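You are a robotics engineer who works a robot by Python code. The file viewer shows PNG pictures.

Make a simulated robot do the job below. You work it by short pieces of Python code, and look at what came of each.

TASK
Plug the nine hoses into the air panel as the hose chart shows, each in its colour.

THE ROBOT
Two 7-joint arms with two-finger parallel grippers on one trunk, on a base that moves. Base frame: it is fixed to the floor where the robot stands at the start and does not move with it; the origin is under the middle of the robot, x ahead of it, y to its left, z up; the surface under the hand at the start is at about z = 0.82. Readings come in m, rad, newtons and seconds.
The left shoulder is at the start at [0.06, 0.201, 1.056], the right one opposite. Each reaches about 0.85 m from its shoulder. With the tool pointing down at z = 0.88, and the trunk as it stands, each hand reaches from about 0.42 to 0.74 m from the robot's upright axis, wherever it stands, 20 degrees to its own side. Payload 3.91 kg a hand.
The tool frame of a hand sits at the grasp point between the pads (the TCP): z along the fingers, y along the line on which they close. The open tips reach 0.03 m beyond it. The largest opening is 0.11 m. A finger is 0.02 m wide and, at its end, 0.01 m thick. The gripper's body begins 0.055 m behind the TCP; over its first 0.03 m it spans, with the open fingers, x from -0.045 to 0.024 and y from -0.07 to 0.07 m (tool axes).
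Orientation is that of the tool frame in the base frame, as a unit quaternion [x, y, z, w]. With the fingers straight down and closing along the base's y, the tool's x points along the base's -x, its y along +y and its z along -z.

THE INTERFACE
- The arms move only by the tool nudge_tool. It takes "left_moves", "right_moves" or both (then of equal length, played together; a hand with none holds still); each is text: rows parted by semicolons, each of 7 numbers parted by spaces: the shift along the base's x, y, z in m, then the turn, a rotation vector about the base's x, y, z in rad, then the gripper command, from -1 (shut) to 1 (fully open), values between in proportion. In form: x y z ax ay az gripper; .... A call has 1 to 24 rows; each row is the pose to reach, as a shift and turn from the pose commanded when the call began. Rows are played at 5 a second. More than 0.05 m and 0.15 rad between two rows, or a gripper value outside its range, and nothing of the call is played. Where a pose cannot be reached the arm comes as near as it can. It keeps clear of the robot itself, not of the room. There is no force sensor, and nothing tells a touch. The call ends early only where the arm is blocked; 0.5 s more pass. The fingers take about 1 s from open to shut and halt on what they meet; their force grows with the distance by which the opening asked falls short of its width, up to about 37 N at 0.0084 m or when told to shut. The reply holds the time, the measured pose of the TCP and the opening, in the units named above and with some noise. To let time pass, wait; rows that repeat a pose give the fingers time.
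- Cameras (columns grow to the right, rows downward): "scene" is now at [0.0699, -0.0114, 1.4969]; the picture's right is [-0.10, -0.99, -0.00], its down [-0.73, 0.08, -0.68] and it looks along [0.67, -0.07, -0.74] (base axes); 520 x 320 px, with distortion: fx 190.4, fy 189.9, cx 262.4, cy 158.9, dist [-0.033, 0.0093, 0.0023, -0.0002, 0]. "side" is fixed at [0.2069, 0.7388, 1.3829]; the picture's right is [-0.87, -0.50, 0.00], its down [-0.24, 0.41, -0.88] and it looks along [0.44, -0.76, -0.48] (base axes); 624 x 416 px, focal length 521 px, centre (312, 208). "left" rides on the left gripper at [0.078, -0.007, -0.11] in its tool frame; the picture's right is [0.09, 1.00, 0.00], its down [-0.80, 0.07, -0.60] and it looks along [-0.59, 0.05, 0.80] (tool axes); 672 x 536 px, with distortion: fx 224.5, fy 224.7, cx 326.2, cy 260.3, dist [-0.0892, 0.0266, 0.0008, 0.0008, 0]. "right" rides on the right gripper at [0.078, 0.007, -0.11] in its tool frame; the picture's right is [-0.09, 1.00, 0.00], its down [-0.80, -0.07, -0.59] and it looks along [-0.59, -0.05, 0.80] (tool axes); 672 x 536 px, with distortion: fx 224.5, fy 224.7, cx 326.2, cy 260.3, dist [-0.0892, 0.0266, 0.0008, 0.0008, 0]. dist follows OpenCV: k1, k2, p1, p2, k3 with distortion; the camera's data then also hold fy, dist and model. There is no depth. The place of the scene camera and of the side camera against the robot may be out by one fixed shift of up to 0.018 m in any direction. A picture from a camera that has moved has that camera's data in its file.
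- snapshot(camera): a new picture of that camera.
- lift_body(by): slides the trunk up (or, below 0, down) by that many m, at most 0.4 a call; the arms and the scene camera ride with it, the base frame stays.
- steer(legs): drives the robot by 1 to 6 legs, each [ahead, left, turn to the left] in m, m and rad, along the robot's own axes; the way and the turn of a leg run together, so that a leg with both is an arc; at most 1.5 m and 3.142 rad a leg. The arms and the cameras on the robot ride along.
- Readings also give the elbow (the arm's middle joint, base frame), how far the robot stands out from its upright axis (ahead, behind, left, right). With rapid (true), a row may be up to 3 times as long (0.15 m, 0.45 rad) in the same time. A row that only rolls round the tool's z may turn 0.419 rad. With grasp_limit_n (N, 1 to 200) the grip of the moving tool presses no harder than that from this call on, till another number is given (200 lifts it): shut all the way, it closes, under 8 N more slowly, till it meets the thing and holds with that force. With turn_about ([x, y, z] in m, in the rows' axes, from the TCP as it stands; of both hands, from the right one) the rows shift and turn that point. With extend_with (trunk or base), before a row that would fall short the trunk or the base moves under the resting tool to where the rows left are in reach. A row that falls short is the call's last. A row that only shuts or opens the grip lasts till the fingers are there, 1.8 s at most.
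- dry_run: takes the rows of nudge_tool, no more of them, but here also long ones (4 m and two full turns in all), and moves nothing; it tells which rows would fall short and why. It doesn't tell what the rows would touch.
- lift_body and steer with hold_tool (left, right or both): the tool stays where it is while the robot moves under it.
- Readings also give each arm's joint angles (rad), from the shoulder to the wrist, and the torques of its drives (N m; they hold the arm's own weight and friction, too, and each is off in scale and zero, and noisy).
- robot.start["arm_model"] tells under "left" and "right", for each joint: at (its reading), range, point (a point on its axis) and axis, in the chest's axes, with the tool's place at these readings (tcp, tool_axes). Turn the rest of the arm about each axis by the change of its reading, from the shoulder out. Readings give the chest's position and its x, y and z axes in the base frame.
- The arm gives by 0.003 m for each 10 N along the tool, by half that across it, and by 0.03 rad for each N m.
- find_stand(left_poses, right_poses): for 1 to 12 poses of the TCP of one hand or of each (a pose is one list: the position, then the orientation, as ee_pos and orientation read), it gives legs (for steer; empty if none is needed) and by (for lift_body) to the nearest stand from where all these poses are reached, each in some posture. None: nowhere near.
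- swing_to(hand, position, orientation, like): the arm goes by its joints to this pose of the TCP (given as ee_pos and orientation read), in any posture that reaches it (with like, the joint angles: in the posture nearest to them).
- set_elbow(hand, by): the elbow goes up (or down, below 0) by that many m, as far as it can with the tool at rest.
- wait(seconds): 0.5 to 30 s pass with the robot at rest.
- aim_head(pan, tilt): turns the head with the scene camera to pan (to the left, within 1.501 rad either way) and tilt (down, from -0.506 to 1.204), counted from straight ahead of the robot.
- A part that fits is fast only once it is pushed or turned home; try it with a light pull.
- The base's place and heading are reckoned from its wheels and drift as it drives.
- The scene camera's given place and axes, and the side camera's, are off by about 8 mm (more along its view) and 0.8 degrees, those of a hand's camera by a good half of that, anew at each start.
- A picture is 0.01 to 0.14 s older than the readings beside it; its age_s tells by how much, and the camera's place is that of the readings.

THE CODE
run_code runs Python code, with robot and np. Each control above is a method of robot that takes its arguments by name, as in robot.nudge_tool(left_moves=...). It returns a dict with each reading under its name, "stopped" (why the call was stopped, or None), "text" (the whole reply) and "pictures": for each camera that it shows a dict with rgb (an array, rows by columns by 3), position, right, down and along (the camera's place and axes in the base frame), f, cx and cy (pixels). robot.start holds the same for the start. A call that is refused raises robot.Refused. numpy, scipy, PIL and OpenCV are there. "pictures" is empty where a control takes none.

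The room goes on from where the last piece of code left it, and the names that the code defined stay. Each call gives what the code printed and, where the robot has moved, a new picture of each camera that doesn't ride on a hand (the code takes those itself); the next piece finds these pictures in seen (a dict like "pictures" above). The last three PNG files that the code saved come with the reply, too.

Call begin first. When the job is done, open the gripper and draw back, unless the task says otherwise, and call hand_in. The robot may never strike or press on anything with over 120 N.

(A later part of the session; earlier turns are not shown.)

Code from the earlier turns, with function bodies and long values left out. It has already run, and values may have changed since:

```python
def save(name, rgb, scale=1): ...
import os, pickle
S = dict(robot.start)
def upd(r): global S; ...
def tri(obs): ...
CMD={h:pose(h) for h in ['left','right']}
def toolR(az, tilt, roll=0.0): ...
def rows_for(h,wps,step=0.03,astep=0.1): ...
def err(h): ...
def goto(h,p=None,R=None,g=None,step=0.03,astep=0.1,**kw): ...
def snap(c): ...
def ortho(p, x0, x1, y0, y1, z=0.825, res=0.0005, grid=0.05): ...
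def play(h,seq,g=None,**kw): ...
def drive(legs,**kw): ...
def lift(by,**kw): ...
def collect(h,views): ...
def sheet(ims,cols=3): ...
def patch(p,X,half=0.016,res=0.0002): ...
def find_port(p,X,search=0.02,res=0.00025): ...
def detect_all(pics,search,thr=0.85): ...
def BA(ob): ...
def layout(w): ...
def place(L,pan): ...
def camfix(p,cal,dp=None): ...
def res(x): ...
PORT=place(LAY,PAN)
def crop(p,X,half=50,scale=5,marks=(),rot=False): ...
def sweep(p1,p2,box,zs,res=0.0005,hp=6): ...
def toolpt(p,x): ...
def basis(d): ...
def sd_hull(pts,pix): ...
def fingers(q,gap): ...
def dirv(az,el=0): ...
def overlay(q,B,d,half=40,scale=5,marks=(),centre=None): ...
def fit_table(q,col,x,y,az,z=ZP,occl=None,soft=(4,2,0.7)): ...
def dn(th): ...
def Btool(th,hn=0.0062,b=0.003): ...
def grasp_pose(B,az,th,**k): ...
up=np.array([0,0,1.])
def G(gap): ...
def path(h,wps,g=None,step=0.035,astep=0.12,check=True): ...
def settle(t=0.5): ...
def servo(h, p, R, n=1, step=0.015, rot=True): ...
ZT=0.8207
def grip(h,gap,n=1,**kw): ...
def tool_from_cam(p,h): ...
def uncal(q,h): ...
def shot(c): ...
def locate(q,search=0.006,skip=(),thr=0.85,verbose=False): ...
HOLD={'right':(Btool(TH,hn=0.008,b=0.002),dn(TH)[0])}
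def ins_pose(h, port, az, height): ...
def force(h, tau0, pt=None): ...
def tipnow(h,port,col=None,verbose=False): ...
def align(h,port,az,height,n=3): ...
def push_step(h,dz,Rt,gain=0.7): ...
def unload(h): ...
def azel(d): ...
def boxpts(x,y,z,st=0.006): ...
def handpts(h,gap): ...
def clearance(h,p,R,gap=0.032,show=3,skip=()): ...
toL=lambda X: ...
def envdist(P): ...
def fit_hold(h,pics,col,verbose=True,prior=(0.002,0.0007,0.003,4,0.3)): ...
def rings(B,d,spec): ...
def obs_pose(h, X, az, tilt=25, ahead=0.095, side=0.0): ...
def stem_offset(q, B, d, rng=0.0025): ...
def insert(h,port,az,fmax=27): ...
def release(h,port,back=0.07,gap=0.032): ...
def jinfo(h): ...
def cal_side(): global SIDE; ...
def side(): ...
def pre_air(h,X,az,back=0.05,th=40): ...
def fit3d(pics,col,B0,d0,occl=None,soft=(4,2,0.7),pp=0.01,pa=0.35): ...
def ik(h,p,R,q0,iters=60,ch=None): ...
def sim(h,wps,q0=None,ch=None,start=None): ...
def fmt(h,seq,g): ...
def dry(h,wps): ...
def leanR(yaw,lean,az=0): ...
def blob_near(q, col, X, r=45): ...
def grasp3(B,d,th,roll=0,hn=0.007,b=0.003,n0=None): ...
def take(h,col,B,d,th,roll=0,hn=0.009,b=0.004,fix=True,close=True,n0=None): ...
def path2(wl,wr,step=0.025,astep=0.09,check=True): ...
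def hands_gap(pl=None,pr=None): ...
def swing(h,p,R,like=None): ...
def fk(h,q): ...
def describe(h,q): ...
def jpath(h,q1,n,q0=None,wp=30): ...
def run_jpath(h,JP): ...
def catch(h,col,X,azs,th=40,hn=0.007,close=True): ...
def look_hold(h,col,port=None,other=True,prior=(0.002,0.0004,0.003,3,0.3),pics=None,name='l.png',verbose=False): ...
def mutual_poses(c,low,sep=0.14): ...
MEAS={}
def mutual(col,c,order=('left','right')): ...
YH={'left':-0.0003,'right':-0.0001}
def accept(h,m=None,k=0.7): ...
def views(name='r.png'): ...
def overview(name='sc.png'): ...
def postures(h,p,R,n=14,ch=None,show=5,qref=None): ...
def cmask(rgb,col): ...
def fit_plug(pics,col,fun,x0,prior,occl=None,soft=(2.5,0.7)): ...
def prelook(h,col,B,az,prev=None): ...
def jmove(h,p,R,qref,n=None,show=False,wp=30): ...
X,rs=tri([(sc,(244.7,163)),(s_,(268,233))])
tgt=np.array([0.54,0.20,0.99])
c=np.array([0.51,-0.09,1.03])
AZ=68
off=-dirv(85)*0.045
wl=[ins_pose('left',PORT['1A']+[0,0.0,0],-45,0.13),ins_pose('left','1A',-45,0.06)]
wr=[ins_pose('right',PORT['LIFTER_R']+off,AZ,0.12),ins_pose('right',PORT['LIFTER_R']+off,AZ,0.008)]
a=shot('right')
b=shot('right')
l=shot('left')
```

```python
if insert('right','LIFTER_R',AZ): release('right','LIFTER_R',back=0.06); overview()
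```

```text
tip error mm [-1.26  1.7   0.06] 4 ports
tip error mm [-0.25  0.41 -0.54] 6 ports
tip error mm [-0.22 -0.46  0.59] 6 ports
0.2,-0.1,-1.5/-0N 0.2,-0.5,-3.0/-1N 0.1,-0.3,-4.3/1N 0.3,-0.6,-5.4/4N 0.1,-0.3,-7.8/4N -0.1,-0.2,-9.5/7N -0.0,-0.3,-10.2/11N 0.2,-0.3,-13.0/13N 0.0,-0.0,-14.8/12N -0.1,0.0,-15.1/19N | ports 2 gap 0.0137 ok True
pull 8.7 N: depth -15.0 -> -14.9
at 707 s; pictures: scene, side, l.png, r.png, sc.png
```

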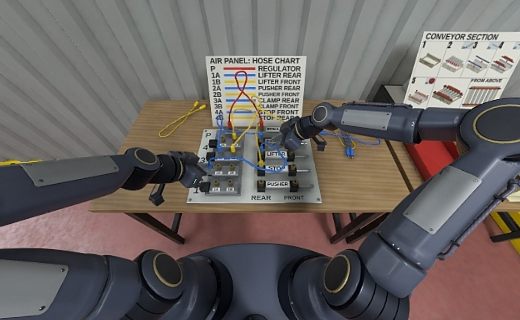

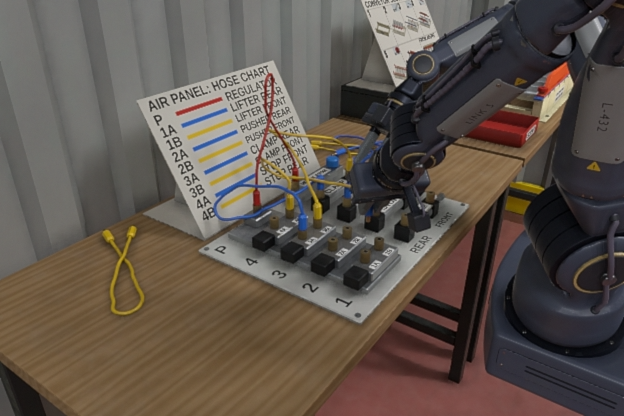

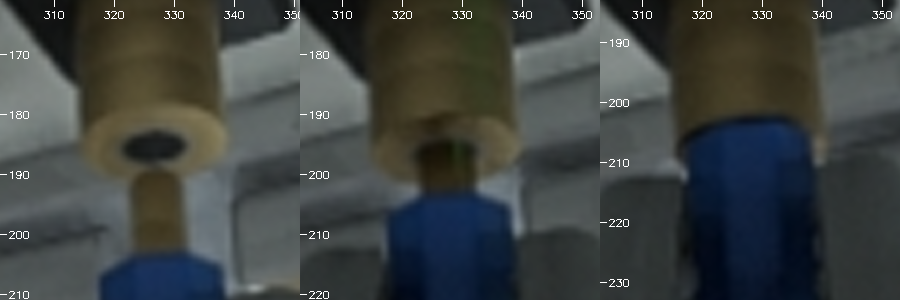

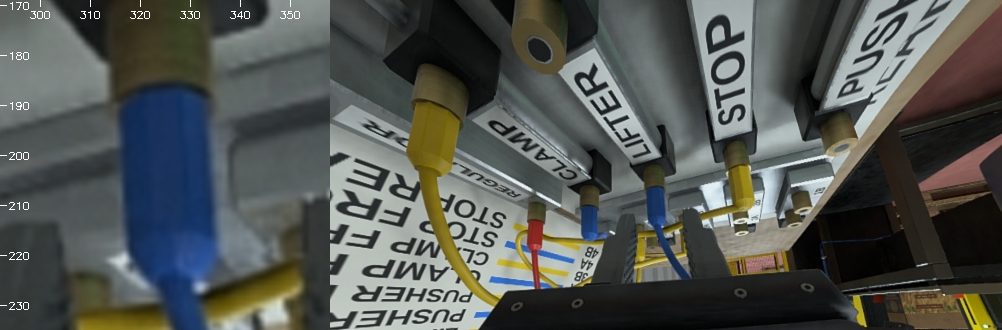

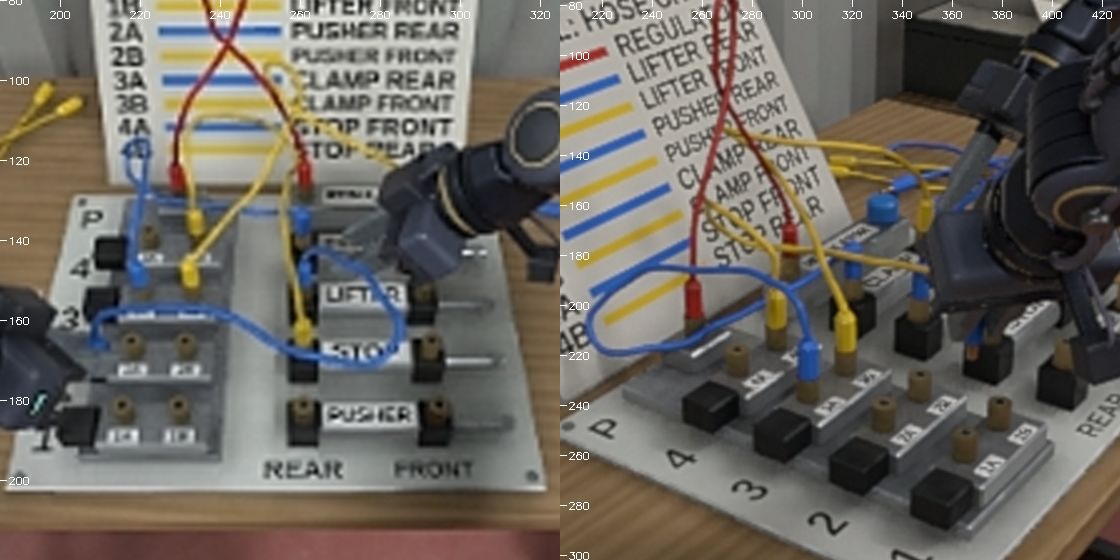

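```python
path('right',[(CMD['right'][0]+[-0.01,-0.08,0.07],CMD['right'][1]),([0.55,-0.45,1.1],toolR(20,20))])
path('left',[ins_pose('left','1A',-35,0.02)],step=0.015)
if insert('left','1A',-35) and release('left','1A',back=0.07):
    path('left',[([0.45,0.2,1.10],toolR(-30,20)),([0.62,0.33,1.08],toolR(-10,10))]); settle(); overview()
```

```text
tip error mm [ 0.19 -1.07 -1.12] 1 ports
tip error mm [0.07 0.86 0.37] 2 ports
tip error mm [-0.56  0.36  0.28] 1 ports
0.5,0.6,-2.1/-4N -0.2,0.4,-3.1/-1N -0.1,0.2,-4.1/1N 0.7,-0.6,-7.3/2N -0.1,0.3,-8.4/-2N 0.2,-0.0,-9.5/4N 0.2,0.2,-10.8/7N 0.1,0.3,-14.3/4N 0.1,0.4,-14.6/10N 0.0,0.3,-14.6/15N 0.2,0.1,-14.8/23N | ports 1 gap 0.0143 ok True
pull 6.2 N: depth -14.8 -> -14.6
DRY left hand would fall short: row 8 (row 8: joint 6, 7 at its end (1 is at the shoulder); short by 0.055 m and 0.087 rad; another posture of the arm reaches the last pose; with extend_with the robot looks for a place from which the rows are in reach)
at 727 s; pictures: scene, side, l.png, r.png, sc.png
```

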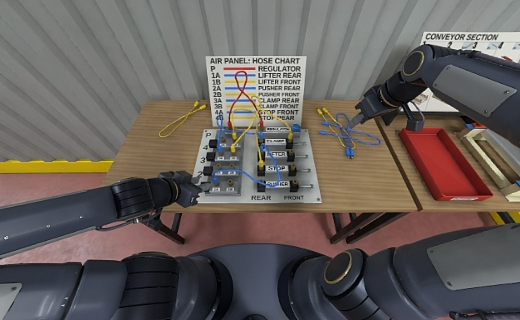

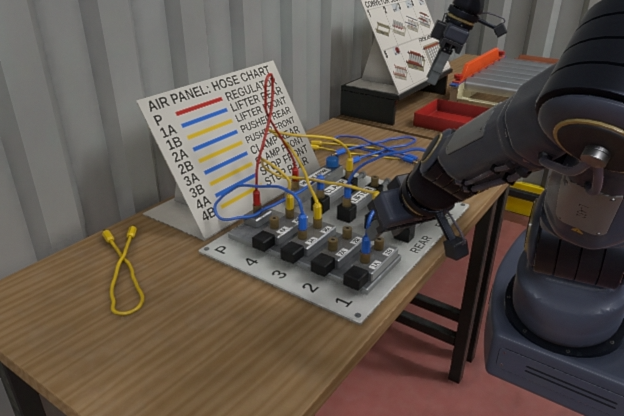

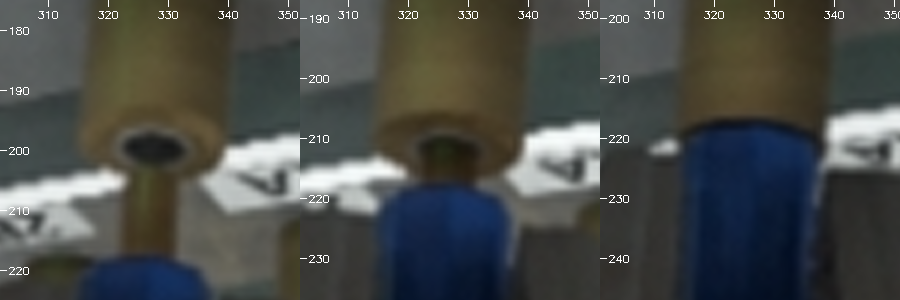

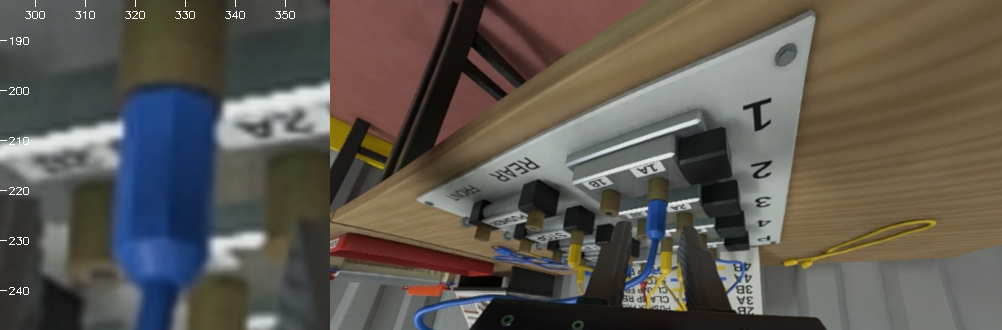

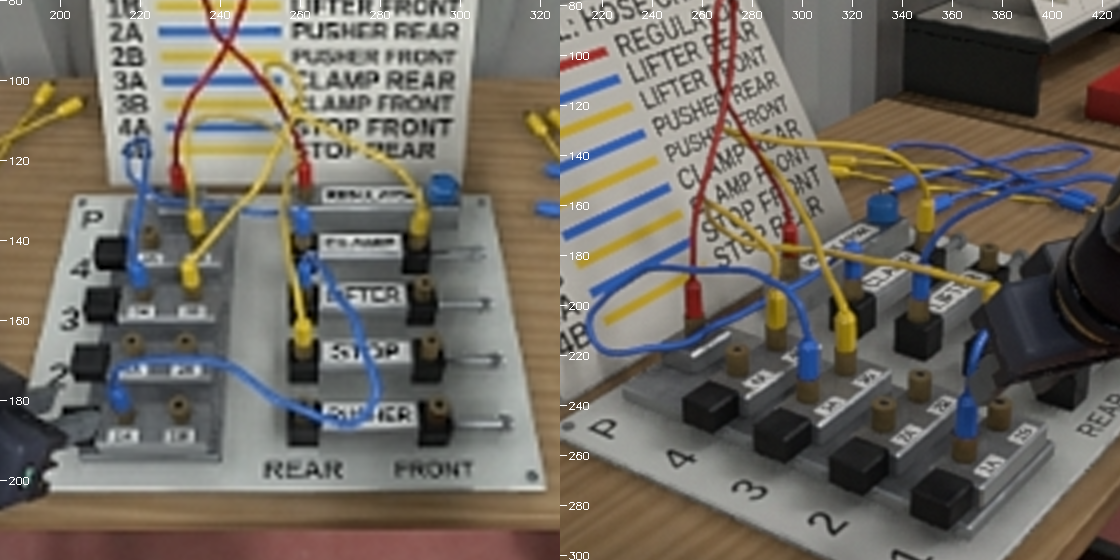

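```python
jinfo('left'); jinfo('right')
path('left',[(CMD['left'][0]+[-0.01,0.06,0.10],CMD['left'][1])],g=G(0.06)); jinfo('left')
QN=[0,0.5,-0.3,1.3,0,1.1,0]
print(jmove('left',np.array([0.66,0.28,1.05]),toolR(-5,15),QN)); jinfo('left')
path('left',[([0.93,0.2,0.97],toolR(-15,45))],g=1.0); settle(); a=shot('left'); jinfo('left')
save('l.png',ortho(a,0.82,1.06,0.04,0.30,z=0.828,res=0.0004)); overview()
```

```text
left q [1.695, 0.447, 1.815, 2.615, 1.562, -0.401, -2.321] elbow [0.1841, 0.3319, 1.2947]
right q [0.689, 0.155, 0.634, 1.66, -0.297, 1.04, -0.454] elbow [0.1737, -0.4574, 1.3587]
left q [1.813, 0.972, 2.417, 2.393, 2.119, -1.176, -2.831] elbow [0.1397, 0.4166, 1.1433]
jmove 6 steps, least clearance (123.5, 'finger', '1A')
True
left q [0.147, 0.391, -0.288, 1.368, -0.117, 1.021, -0.4] elbow [0.3196, 0.2059, 1.3465]
left q [0.267, 1.114, -0.002, 0.543, 0.098, 0.705, -0.634] elbow [0.4845, 0.1952, 1.1671]
at 741 s; pictures: scene, side, l.png, sc.png
```

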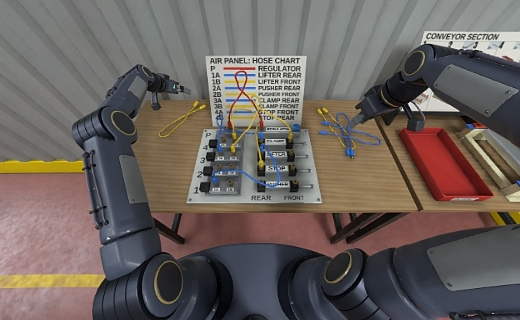

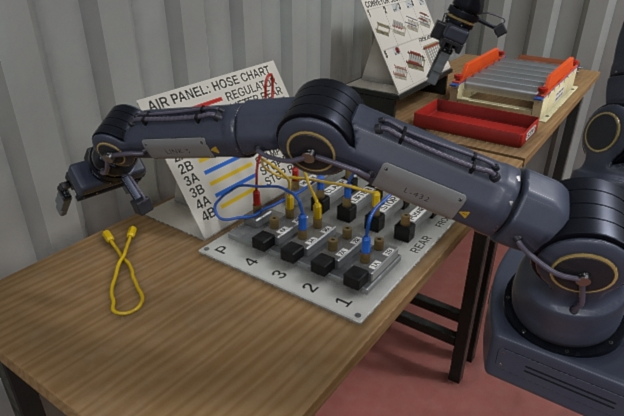

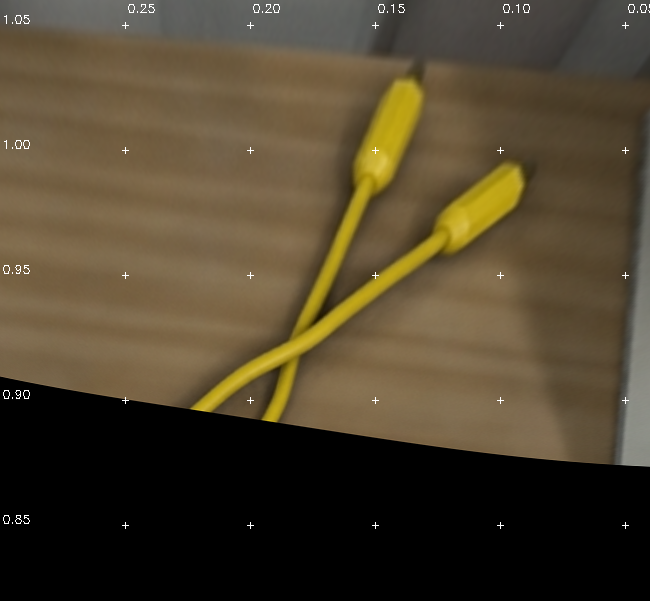

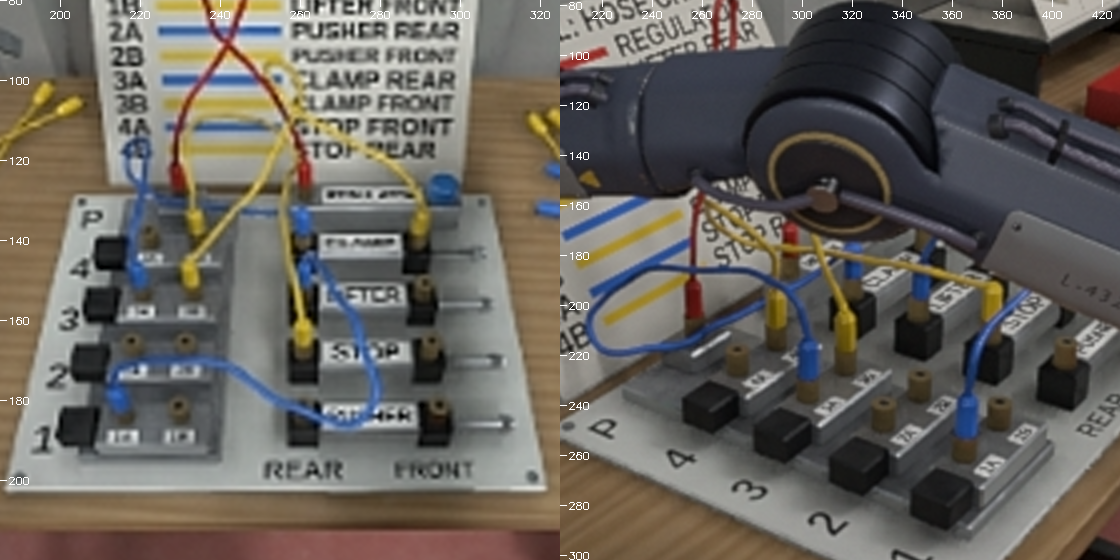

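```python
path('left',[([0.79,0.29,0.93],toolR(-35,20))]); settle(); a=shot('left'); jinfo('left')
save('l.png',ortho(a,0.74,0.92,0.18,0.36,z=0.8235,res=0.0003,grid=0.02))
```

```text
left q [0.429, 0.927, -0.007, 0.78, -0.016, 1.089, -1.012] elbow [0.4401, 0.2471, 1.2063]
at 743 s; pictures: scene, side, l.png
```

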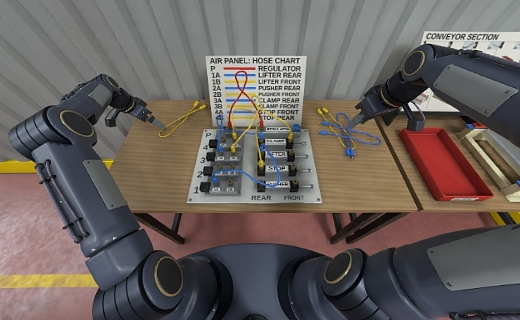

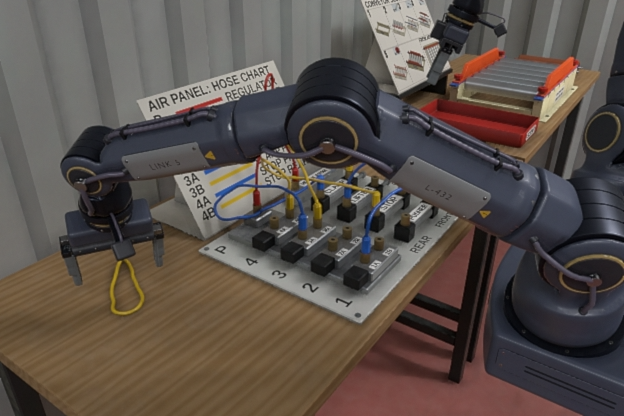

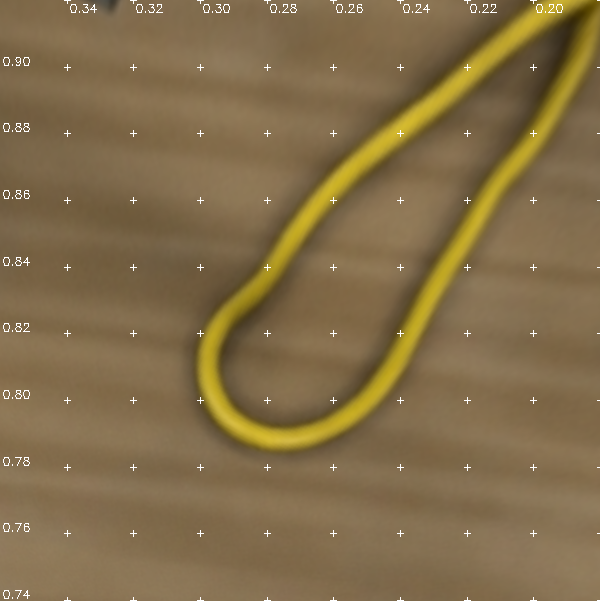

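```python
R=toolR(-20,20); cor=lambda X: np.array(X)-R.apply([0.01,0,0.03])
path('left',[(cor([0.812,0.270,0.87]),R)],g=-1.0); grip('left',0,1)
tau0=np.array(S['left_joint torques'])
goto('left',cor([0.812,0.270,ZT+0.005]),R,step=0.012); goto('left',cor([0.812,0.270,ZT+0.0018]),R); print(force('left',tau0))
path('left',[(cor([0.72,0.31,ZT+0.0018]),R),(cor([0.60,0.345,ZT+0.0018]),R)],step=0.012)
goto('left',CMD['left'][0]+[0.005,0,0.0]); goto('left',CMD['left'][0]+up*0.1,step=0.02)
path('left',[([0.80,0.21,0.97],toolR(-20,15))],g=1.0); settle(); a=shot('left')
save('l.png',ortho(a,0.68,0.92,0.12,0.36,z=0.828,res=0.0004))
```

```text
[-0.4873  0.1409  0.3078]
at 757 s; pictures: scene, side, l.png
```

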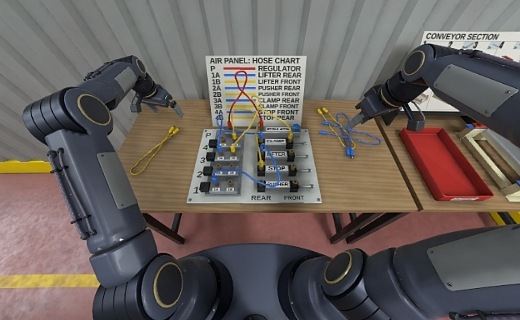

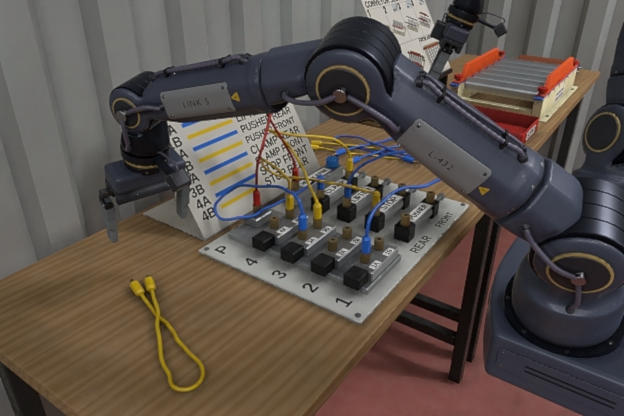

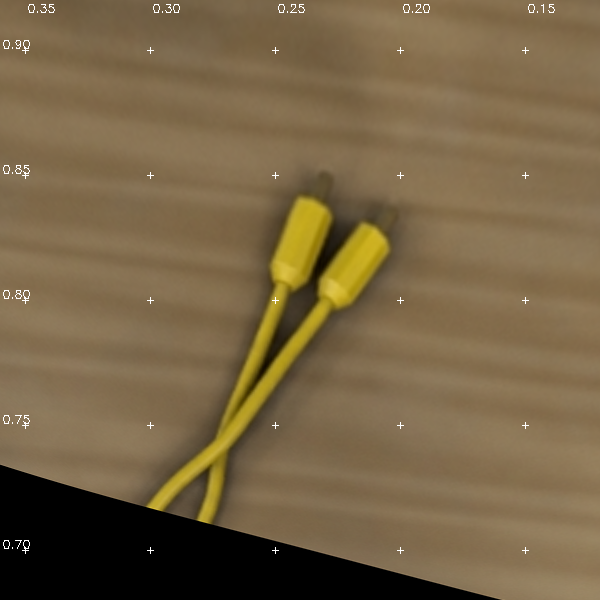

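```python
B,az=fit_table(a,'yellow',0.8145,0.2175,-35,soft=(1.5,0.7)); d=dirv(az)
R=toolR(az,18); cor=lambda X: np.array(X)-R.apply([0.01,0,0.03])
C0=B+d*0.0195; C0[2]=ZT+0.0015
path('left',[(cor(C0+up*0.03),R)],g=G(0.016)); settle(); q=shot('left')
tau0=np.array(S['left_joint torques'])
for k in(0.012,0.004,0): goto('left',cor(C0+up*k),R,step=0.008); print(force('left',tau0))
q2=shot('left'); print(grip('left',0,2,grasp_limit_n=12))
lat=dirv(az-90)
goto('left',CMD['left'][0]+up*0.003); goto('left',CMD['left'][0]+lat*0.035-d*0.003,step=0.008); goto('left',CMD['left'][0]-up*0.003)
grip('left',0.022,2,grasp_limit_n=200); goto('left',CMD['left'][0]+up*0.1,step=0.02); grip('left',0.11); a=shot('left')
save('l.png',np.hstack([ortho(a,0.72,0.88,0.12,0.30,z=0.828,res=0.0004),crop(q2,B,50,4)]))
```

```text
plug 0.8140 0.2190 az -37.8  rms 0.301
[-0.6031  0.1578  1.1126]
[-0.2521 -0.0979 -0.0605]
[-0.5049 -0.1091  0.77  ]
0.006
Traceback (most recent call last):
  File "code91", line 12, in <module>
    save('l.png',np.hstack([ortho(a,0.72,0.88,0.12,0.30,z=0.828,res=0.0004),crop(q2,B,50,4)]))
                 ~~~~~~~~~^^^^^^^^^^^^^^^^^^^^^^^^^^^^^^^^^^^^^^^^^^^^^^^^^^^^^^^^^^^^^^^^^^^
ValueError: all the input array dimensions except for the concatenation axis must match exactly, but along dimension 0, the array at index 0 has size 401 and the array at index 1 has size 400
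at 768 s; pictures: scene, side
```

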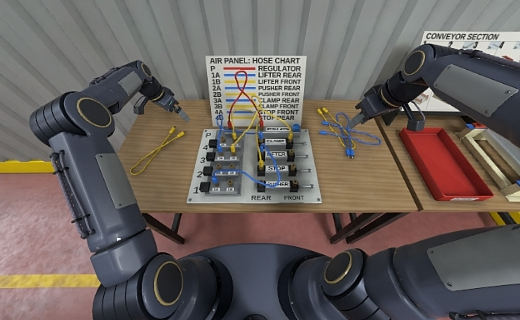

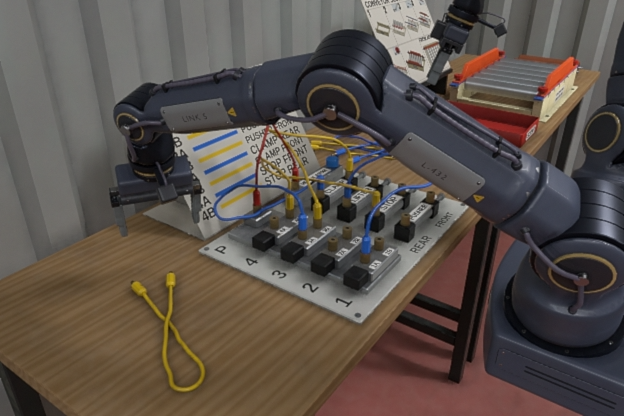

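```python
def hs(ims):
    H=max(i.shape[0] for i in ims); return np.hstack([np.pad(i,((0,H-i.shape[0]),(0,0),(0,0))) for i in ims])
X=B+lat*0.035; B,az=fit_table(a,'yellow',X[0],X[1],-40); save('l2.png',overlay(a,B,dirv(az),40,4))
gp,gR=grasp_pose(B,az,40); Q=postures('left',gp+up*0.04,gR,show=3); print(clearance('left',gp,gR,0.034,3))
path('left',[([0.72,0.27,1.03],toolR(-10,18))],g=G(0.034))
if jmove('left',gp+up*0.13-dirv(az)*0.04,gR,Q[0]):
    path('left',[(gp+up*0.035,gR)]); jinfo('left'); B,az=prelook('left','yellow',B,az,a)
```

```text
plug 0.7898 0.1919 az -46.9  rms 0.171
cost 0.07 [ 0.36  0.91 -0.3   1.19  1.06  0.9   1.17] elbow [0.45 0.23 1.22]
cost 4.09 [ 0.59  0.9   0.14  1.19 -2.49 -0.75 -1.8 ] elbow [0.42 0.28 1.2 ]
[(1.1, 'finger', 'table'), (28.9, 'body', 'table'), (66.6, 'finger', 'plate')]
jmove 4 steps, least clearance (131.1, 'finger', 'table')
left q [0.38, 0.916, -0.262, 1.189, 1.031, 0.892, 1.169] elbow [0.4451, 0.2353, 1.2144]
plug 0.7894 0.1937 az -45.7  rms 0.202
plug [0.7893 0.1929 0.8298] az -46.6 el 5.1 rms 0.199
at 775 s; pictures: scene, side, l2.png, l.png
```

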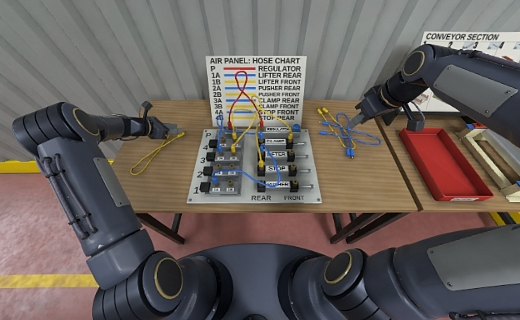

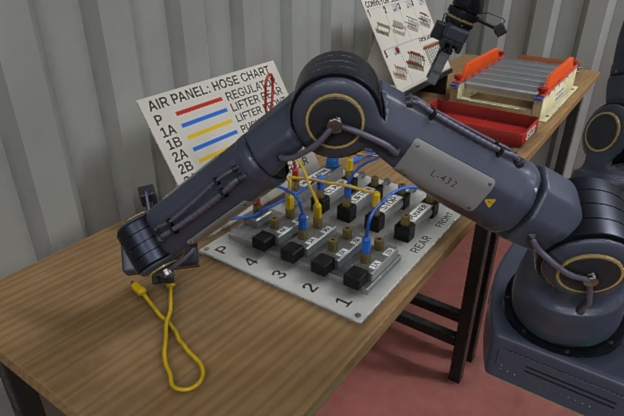

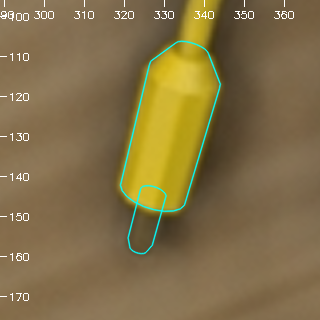

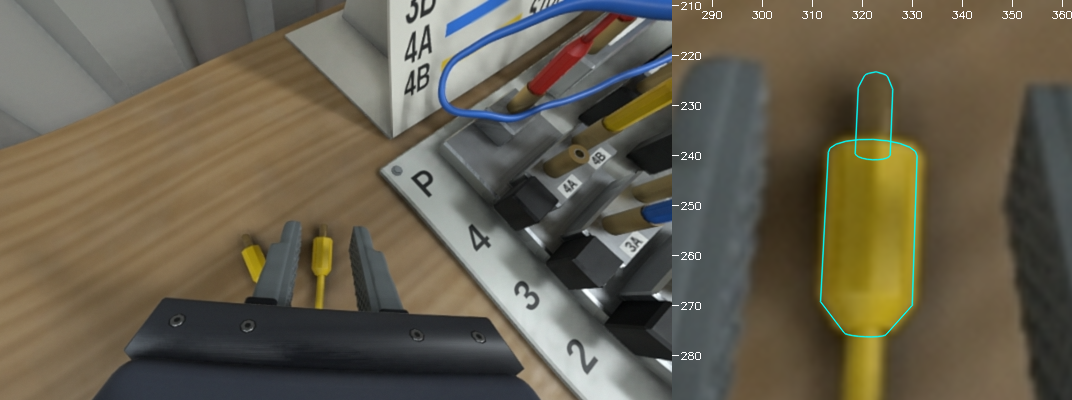

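```python
ok=take('left','yellow',np.array([0.7894,0.1934,0.8282]),dirv(-46,0),40,hn=0.007); print(ok)
if ok:
    goto('left',CMD['left'][0]+up*0.07,step=0.02)
    wp=[([0.72,0.26,1.10],toolR(-40,50,180)),([0.64,0.31,1.30],toolR(-25,42,180)),([0.57,0.31,1.35],leanR(70,32)),([0.55,0.30,1.35],leanR(10,33)),([0.52,0.27,1.36],toolR(-40,45))]
    sim('left',wp); path('left',wp,step=0.018,astep=0.07); settle(2); jinfo('left')
    upd(robot.aim_head(pan=0.45,tilt=0.8)); sc=shot('scene'); s_=side(); save('sc.png',sc['rgb'],2)
```

```text
last fix y,d mm [0.6 0.3] yaw 0.9 rms 0.19
gap 0.0145 F [ 0.3  0.  -0.1]
hold change n,y,d (mm) [-0.05  0.74  0.66] pitch,yaw [-0. -0.] rms 0.263
True
[ 0.23  0.46 -0.44  1.26  0.84  1.09  1.55] err 0.0001 margin 0.91
[ 0.03  0.22 -0.61  0.9   0.45  1.44  2.17] err 0.0001 margin 0.56
[-0.18  0.05 -0.46  0.9  -0.16  1.55  0.88] err 0.0000 margin 0.46
[-0.23 -0.04 -0.41  1.   -0.24  1.52 -0.11] err 0.0002 margin 0.49
[-0.23 -0.08 -0.65  1.    0.33  1.67 -1.03] err 0.0001 margin 0.33
left q [-0.143, -0.063, -0.592, 0.991, 0.358, 1.684, -1.049] elbow [0.1744, 0.2098, 1.3717]
at 805 s; pictures: scene, side, l.png, sc.png
```

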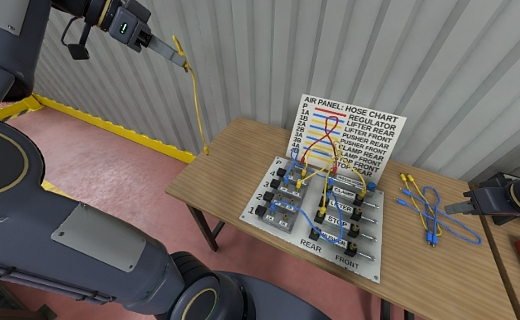

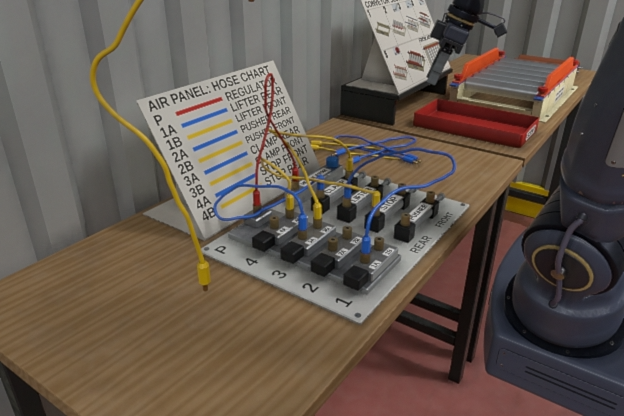

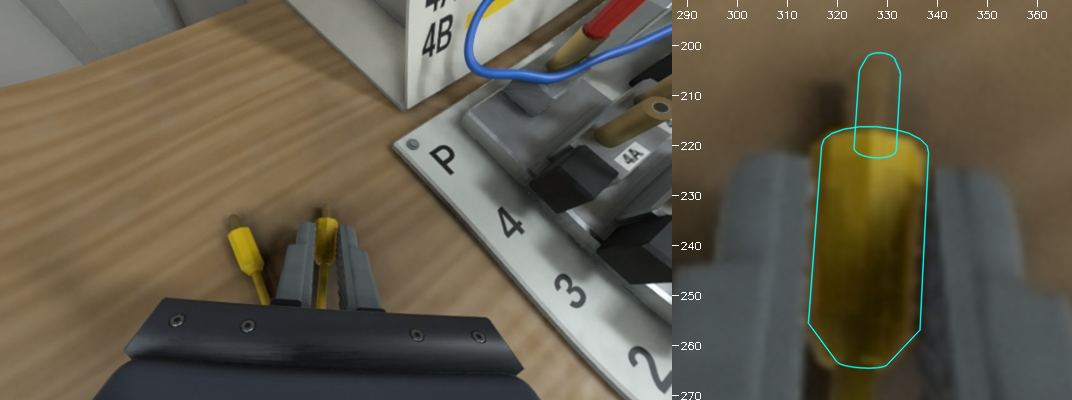

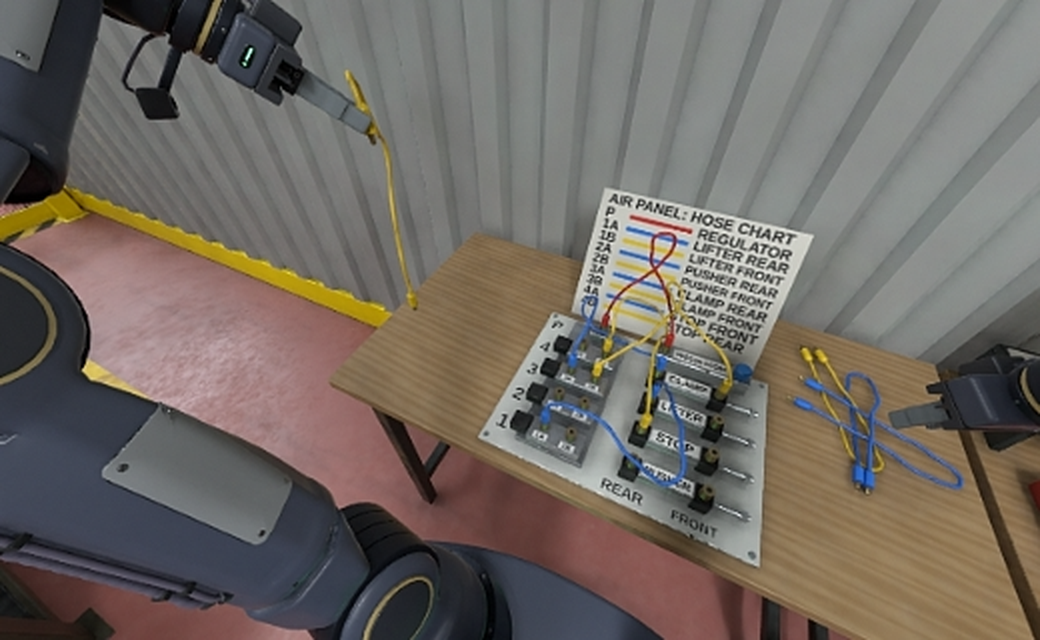

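```python
print('blue loop',tri([(sc,(335,241.5)),(s_,(455,162))]))
X,rs=tri([(sc,(206.3,150)),(s_,(204.5,273))]); print(X,rs)
tgt=np.array([0.55,0.21,1.0])
path('left',[(CMD['left'][0]+tgt-X,CMD['left'][1])],step=0.015); settle(2); jinfo('left')
print(jmove('right',np.array([0.5,-0.3,1.15]),toolR(30,35),[0,0.2,-0.3,1.5,0,1.1,0.3]))
path('right',[([0.46,0.02,1.13],toolR(55,40))])
print(catch('right','yellow',tgt+[0,-0.008,-0.008],(70,25),th=40))
```

```text
blue loop (array([ 0.4096, -0.1726,  1.0056]), [array([-0.1,  0.4]), array([-0.5, -0.3])])
[0.5847 0.3233 1.0025] [array([-0.3,  1.1]), array([-2.4, -2.6])]
left q [-0.302, -0.297, -0.208, 1.342, 0.035, 1.456, -0.641] elbow [0.1004, 0.2324, 1.3501]
jmove 2 steps, least clearance (221.4, 'finger', 'STOP_F')
True
[0.5561 0.1991 0.9834] [array([ 0.1, -0.8]), array([0.1, 0.8])]
plug [0.5563 0.199  0.9833] az 57.7 el -86.9 rms 0.155
last fix y,d mm [-0.3 -0.2] yaw -1.8 rms 0.20
gap 0.0143 F [0.7 0.1 0.1]
hold change n,y,d (mm) [-0.04  0.22  0.4 ] pitch,yaw [-0. -0.] rms 0.262
True
at 840 s; pictures: scene, side, l2.png, l.png
```

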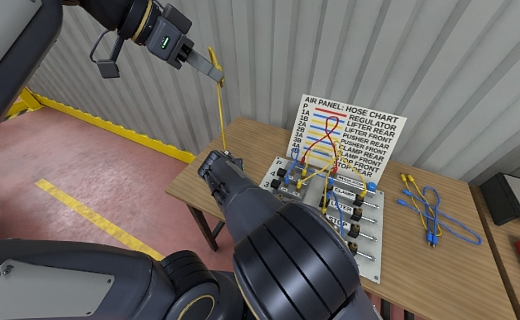

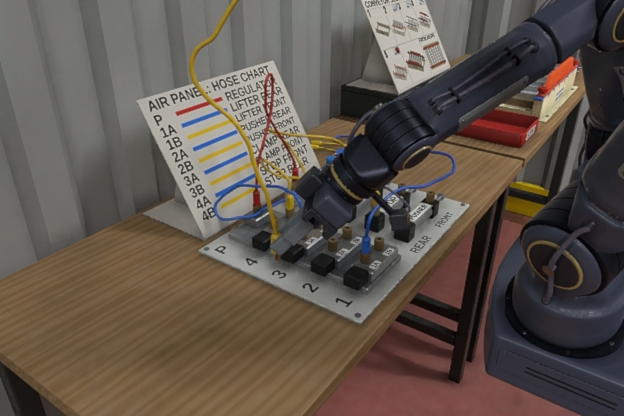

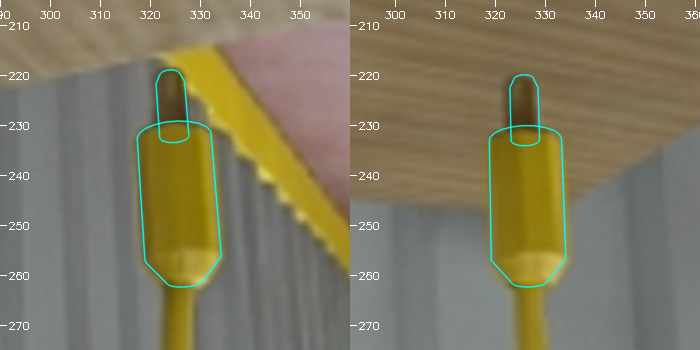

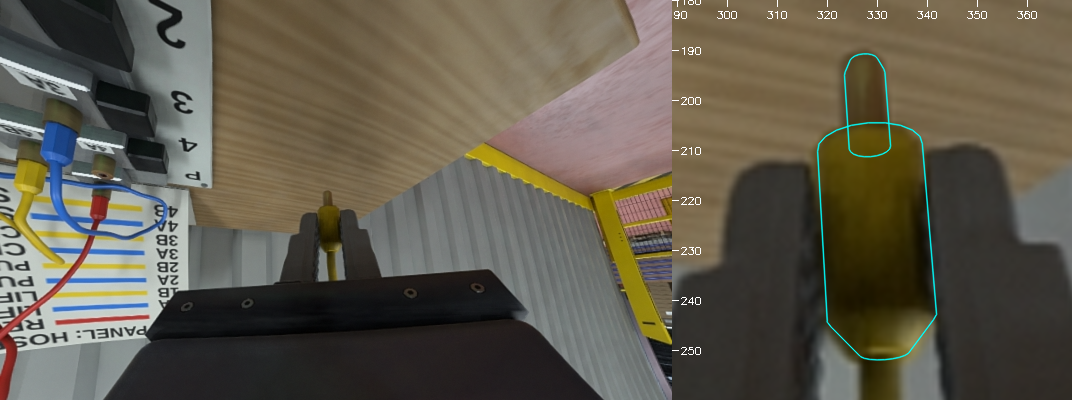

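```python
path2([([0.48,0.18,1.36],toolR(-40,45)),([0.49,0.12,1.26],toolR(-45,42))],[([0.53,0.13,1.12],toolR(40,40)),([0.52,-0.12,1.15],toolR(42,40))])
c=np.array([0.54,-0.09,1.06]); mutual('yellow',c); upd(robot.aim_head(pan=0,tilt=0.95)); jinfo('left'); jinfo('right'); overview()
```

```text
hold change n,y,d (mm) [ 0.79 -0.07 -1.24] pitch,yaw [-2.9 -0.1] rms 0.316
left stem offsets (n,y) own/other mm [[-0.05, -0.8], [0.55, -0.24]]
hold change n,y,d (mm) [ 1.5   0.43 -1.16] pitch,yaw [-0.1 -0. ] rms 0.247
right stem offsets (n,y) own/other mm [[0.02, -0.7], [0.38, 0.13]]
left q [-0.368, -0.108, -0.101, 1.967, 0.019, 0.768, -0.592] elbow [0.1598, 0.2233, 1.3666]
right q [-0.576, 0.117, -0.112, 2.005, -0.056, 0.525, -0.389] elbow [0.1728, -0.4087, 1.3797]
at 858 s; pictures: scene, side, l.png, r.png, sc.png
```

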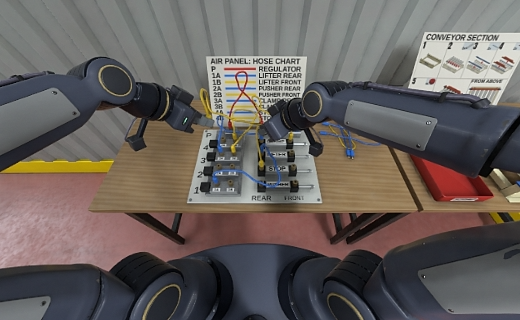

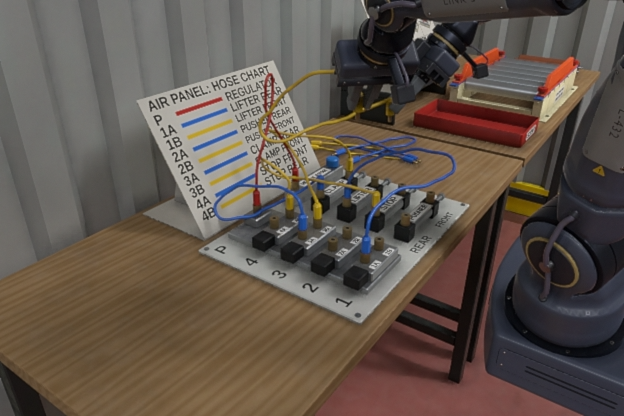

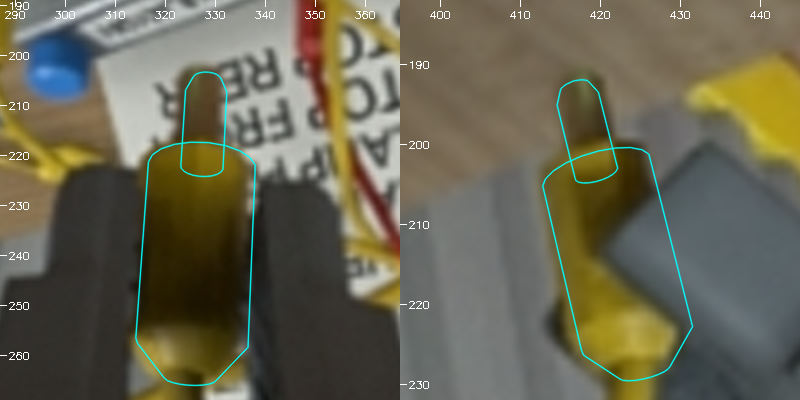

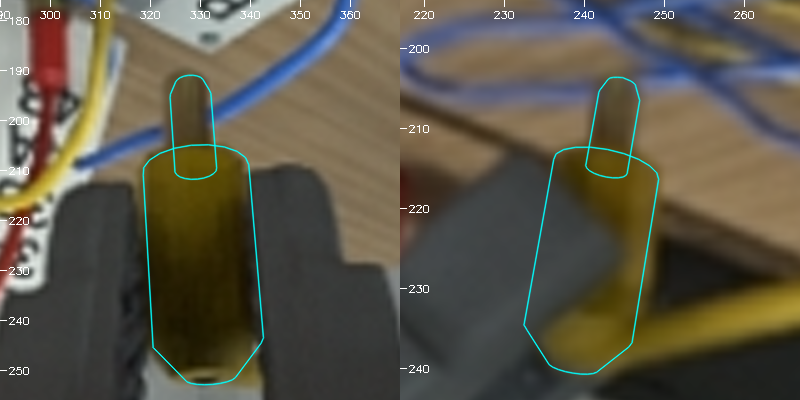

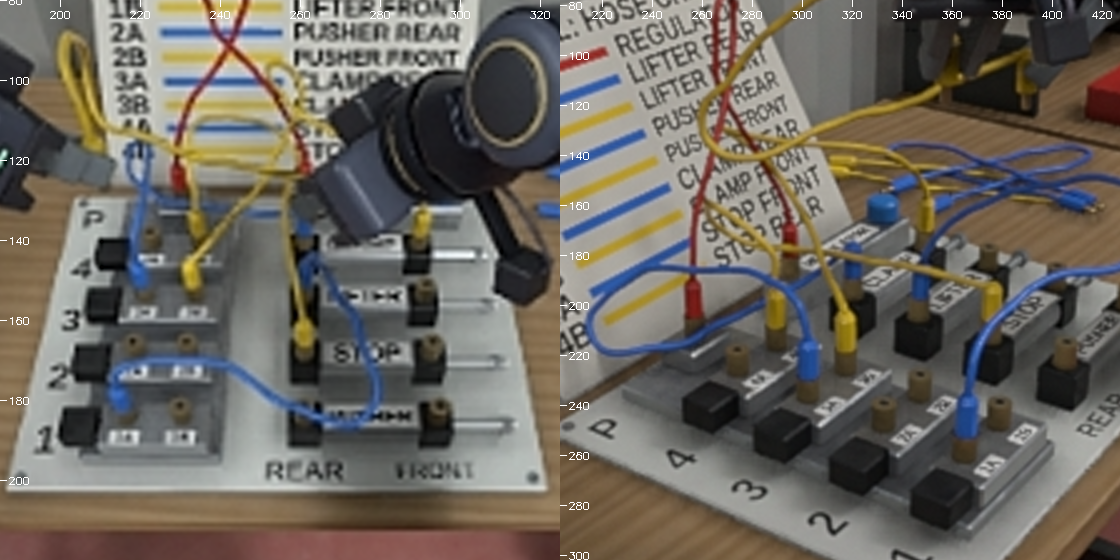

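```python
def accept(h,m=None,k=0.7,shrink=0.5):
    Bt,dt,so=MEAS[h] if m is None else m; mid=Bt+dt*0.022+dn(40)[1]*np.clip(so[1][0],-0.001,0.001)*k
    dt=dt*(1-shrink)+HOLD[h][1]*shrink; dt[1]=0; dt/=np.linalg.norm(dt); Bt=mid-dt*0.022; Bt[1]=YH[h]; HOLD[h]=(Bt,dt)
accept('left'); accept('right')
wl=[ins_pose('left','2B',-93,0.16),ins_pose('left','2B',-93,0.03)]
wr=[ins_pose('right',PORT['PUSHER_F']+[0.02,-0.02,0],75,0.17),ins_pose('right','PUSHER_F',75,0.06)]
print([hands_gap(a_,b_) for a_,b_ in zip(wl,wr)],clearance('left',*ins_pose('left','2B',-93,-0.015),0.032,4,skip=['2B']))
sim('left',wl); sim('right',wr)
path2(wl,wr,step=0.02); settle(); views(); overview()
```

```text
[np.float64(0.23333971389408742), np.float64(0.22103366991181703)] [(23.4, 'finger', 'valves'), (27.2, 'finger', '3B'), (28.1, 'finger', '1A'), (29.1, 'finger', '3A')]
[-0.26  0.31 -0.23  1.68  0.43  1.16 -1.68] err 0.0000 margin 0.85
[-0.12  0.52 -0.21  1.84  0.57  0.87 -1.99] err 0.0001 margin 0.81
[-0.15  0.09 -0.25  1.86  0.41  1.14 -1.67] err 0.0001 margin 0.79
[-0.08  0.23 -0.26  2.12  0.57  0.83 -1.99] err 0.0001 margin 0.54
at 863 s; pictures: scene, side, r.png, sc.png
```

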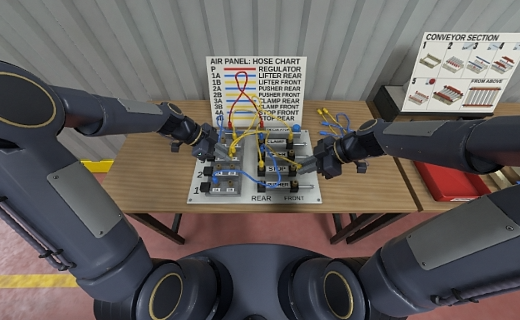

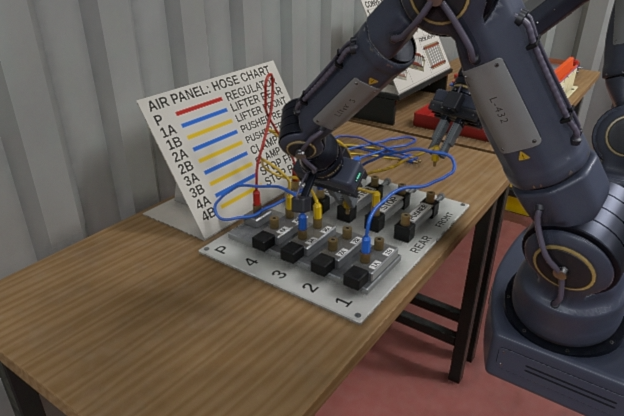

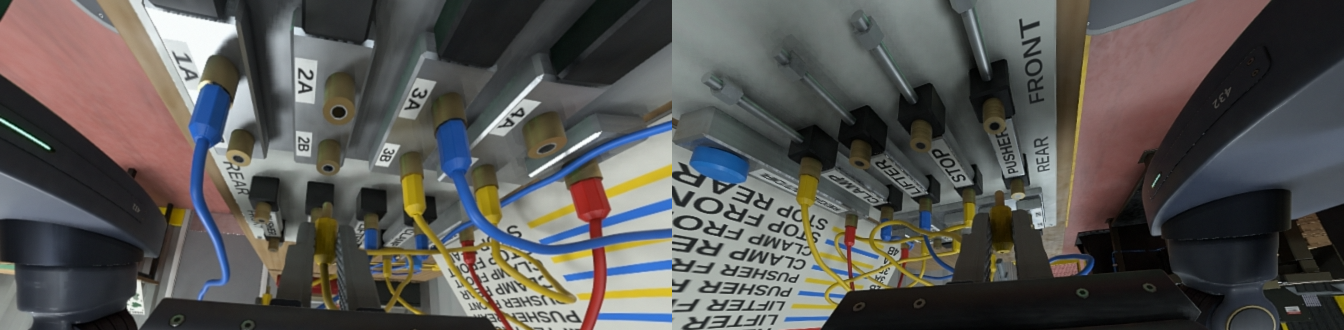

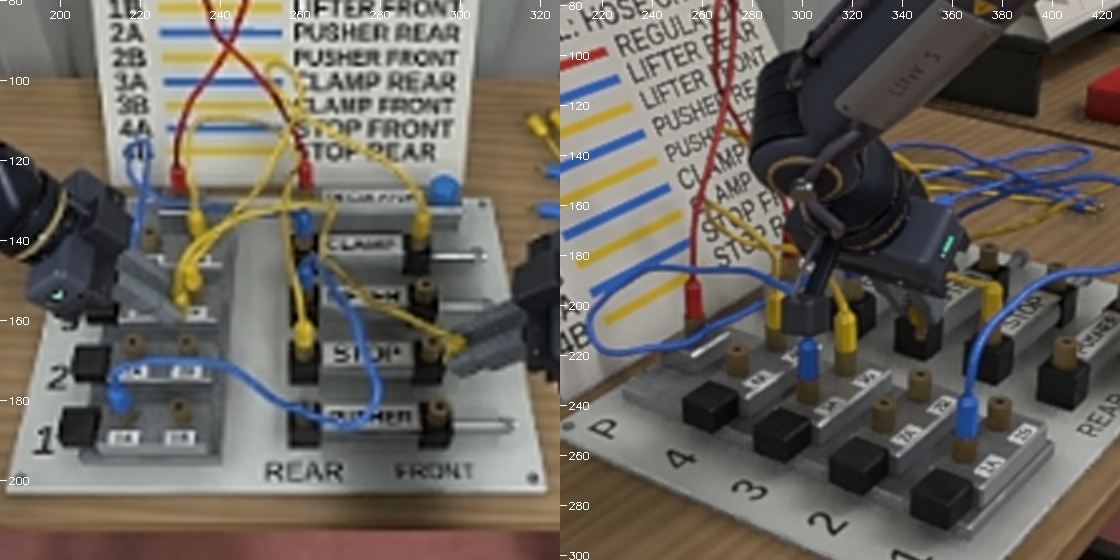

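```python
ok=insert('left','2B',-93) and release('left','2B',back=0.07,gap=0.03)
os.replace('r.png','r1.png')
if ok:
    path('left',[(CMD['left'][0]+[0,0.08,0.08],CMD['left'][1]),([0.55,0.28,1.12],toolR(-30,20))])
    if insert('right','PUSHER_F',75) and release('right','PUSHER_F',back=0.07):
        path('right',[(CMD['right'][0]+[0.02,-0.06,0.08],CMD['right'][1]),([0.60,-0.5,1.08],toolR(0,10))]); settle(); overview()
```

```text
tip error mm [ 1.64  0.32 -0.71] 2 ports
tip error mm [-0.86 -0.11  0.9 ] 4 ports
tip error mm [-0.19 -0.26  0.2 ] 4 ports
0.0,0.3,-2.1/1N -0.1,0.1,-3.4/2N -0.1,0.3,-4.0/5N -0.1,0.1,-7.0/5N -0.1,0.1,-7.9/7N -0.0,0.3,-9.2/10N -0.1,0.1,-10.2/15N -0.1,0.3,-13.6/13N -0.1,0.1,-14.3/20N | ports 2 gap 0.0145 ok True
pull 6.1 N: depth -14.2 -> -14.2
tip error mm [0.29 0.3  0.67] 2 ports
-0.5,0.2,-0.7/1N -0.1,0.5,-3.1/1N 0.3,0.8,-4.4/1N 0.2,0.8,-5.6/4N 0.0,0.5,-7.9/5N 0.2,1.0,-9.3/7N -0.2,0.2,-10.2/12N -0.2,0.2,-13.1/11N 0.1,0.4,-14.5/14N 0.3,0.6,-14.6/22N | ports 1 gap 0.0143 ok True
pull 5.5 N: depth -14.5 -> -14.3
at 894 s; pictures: scene, side, l.png, r.png, sc.png
```

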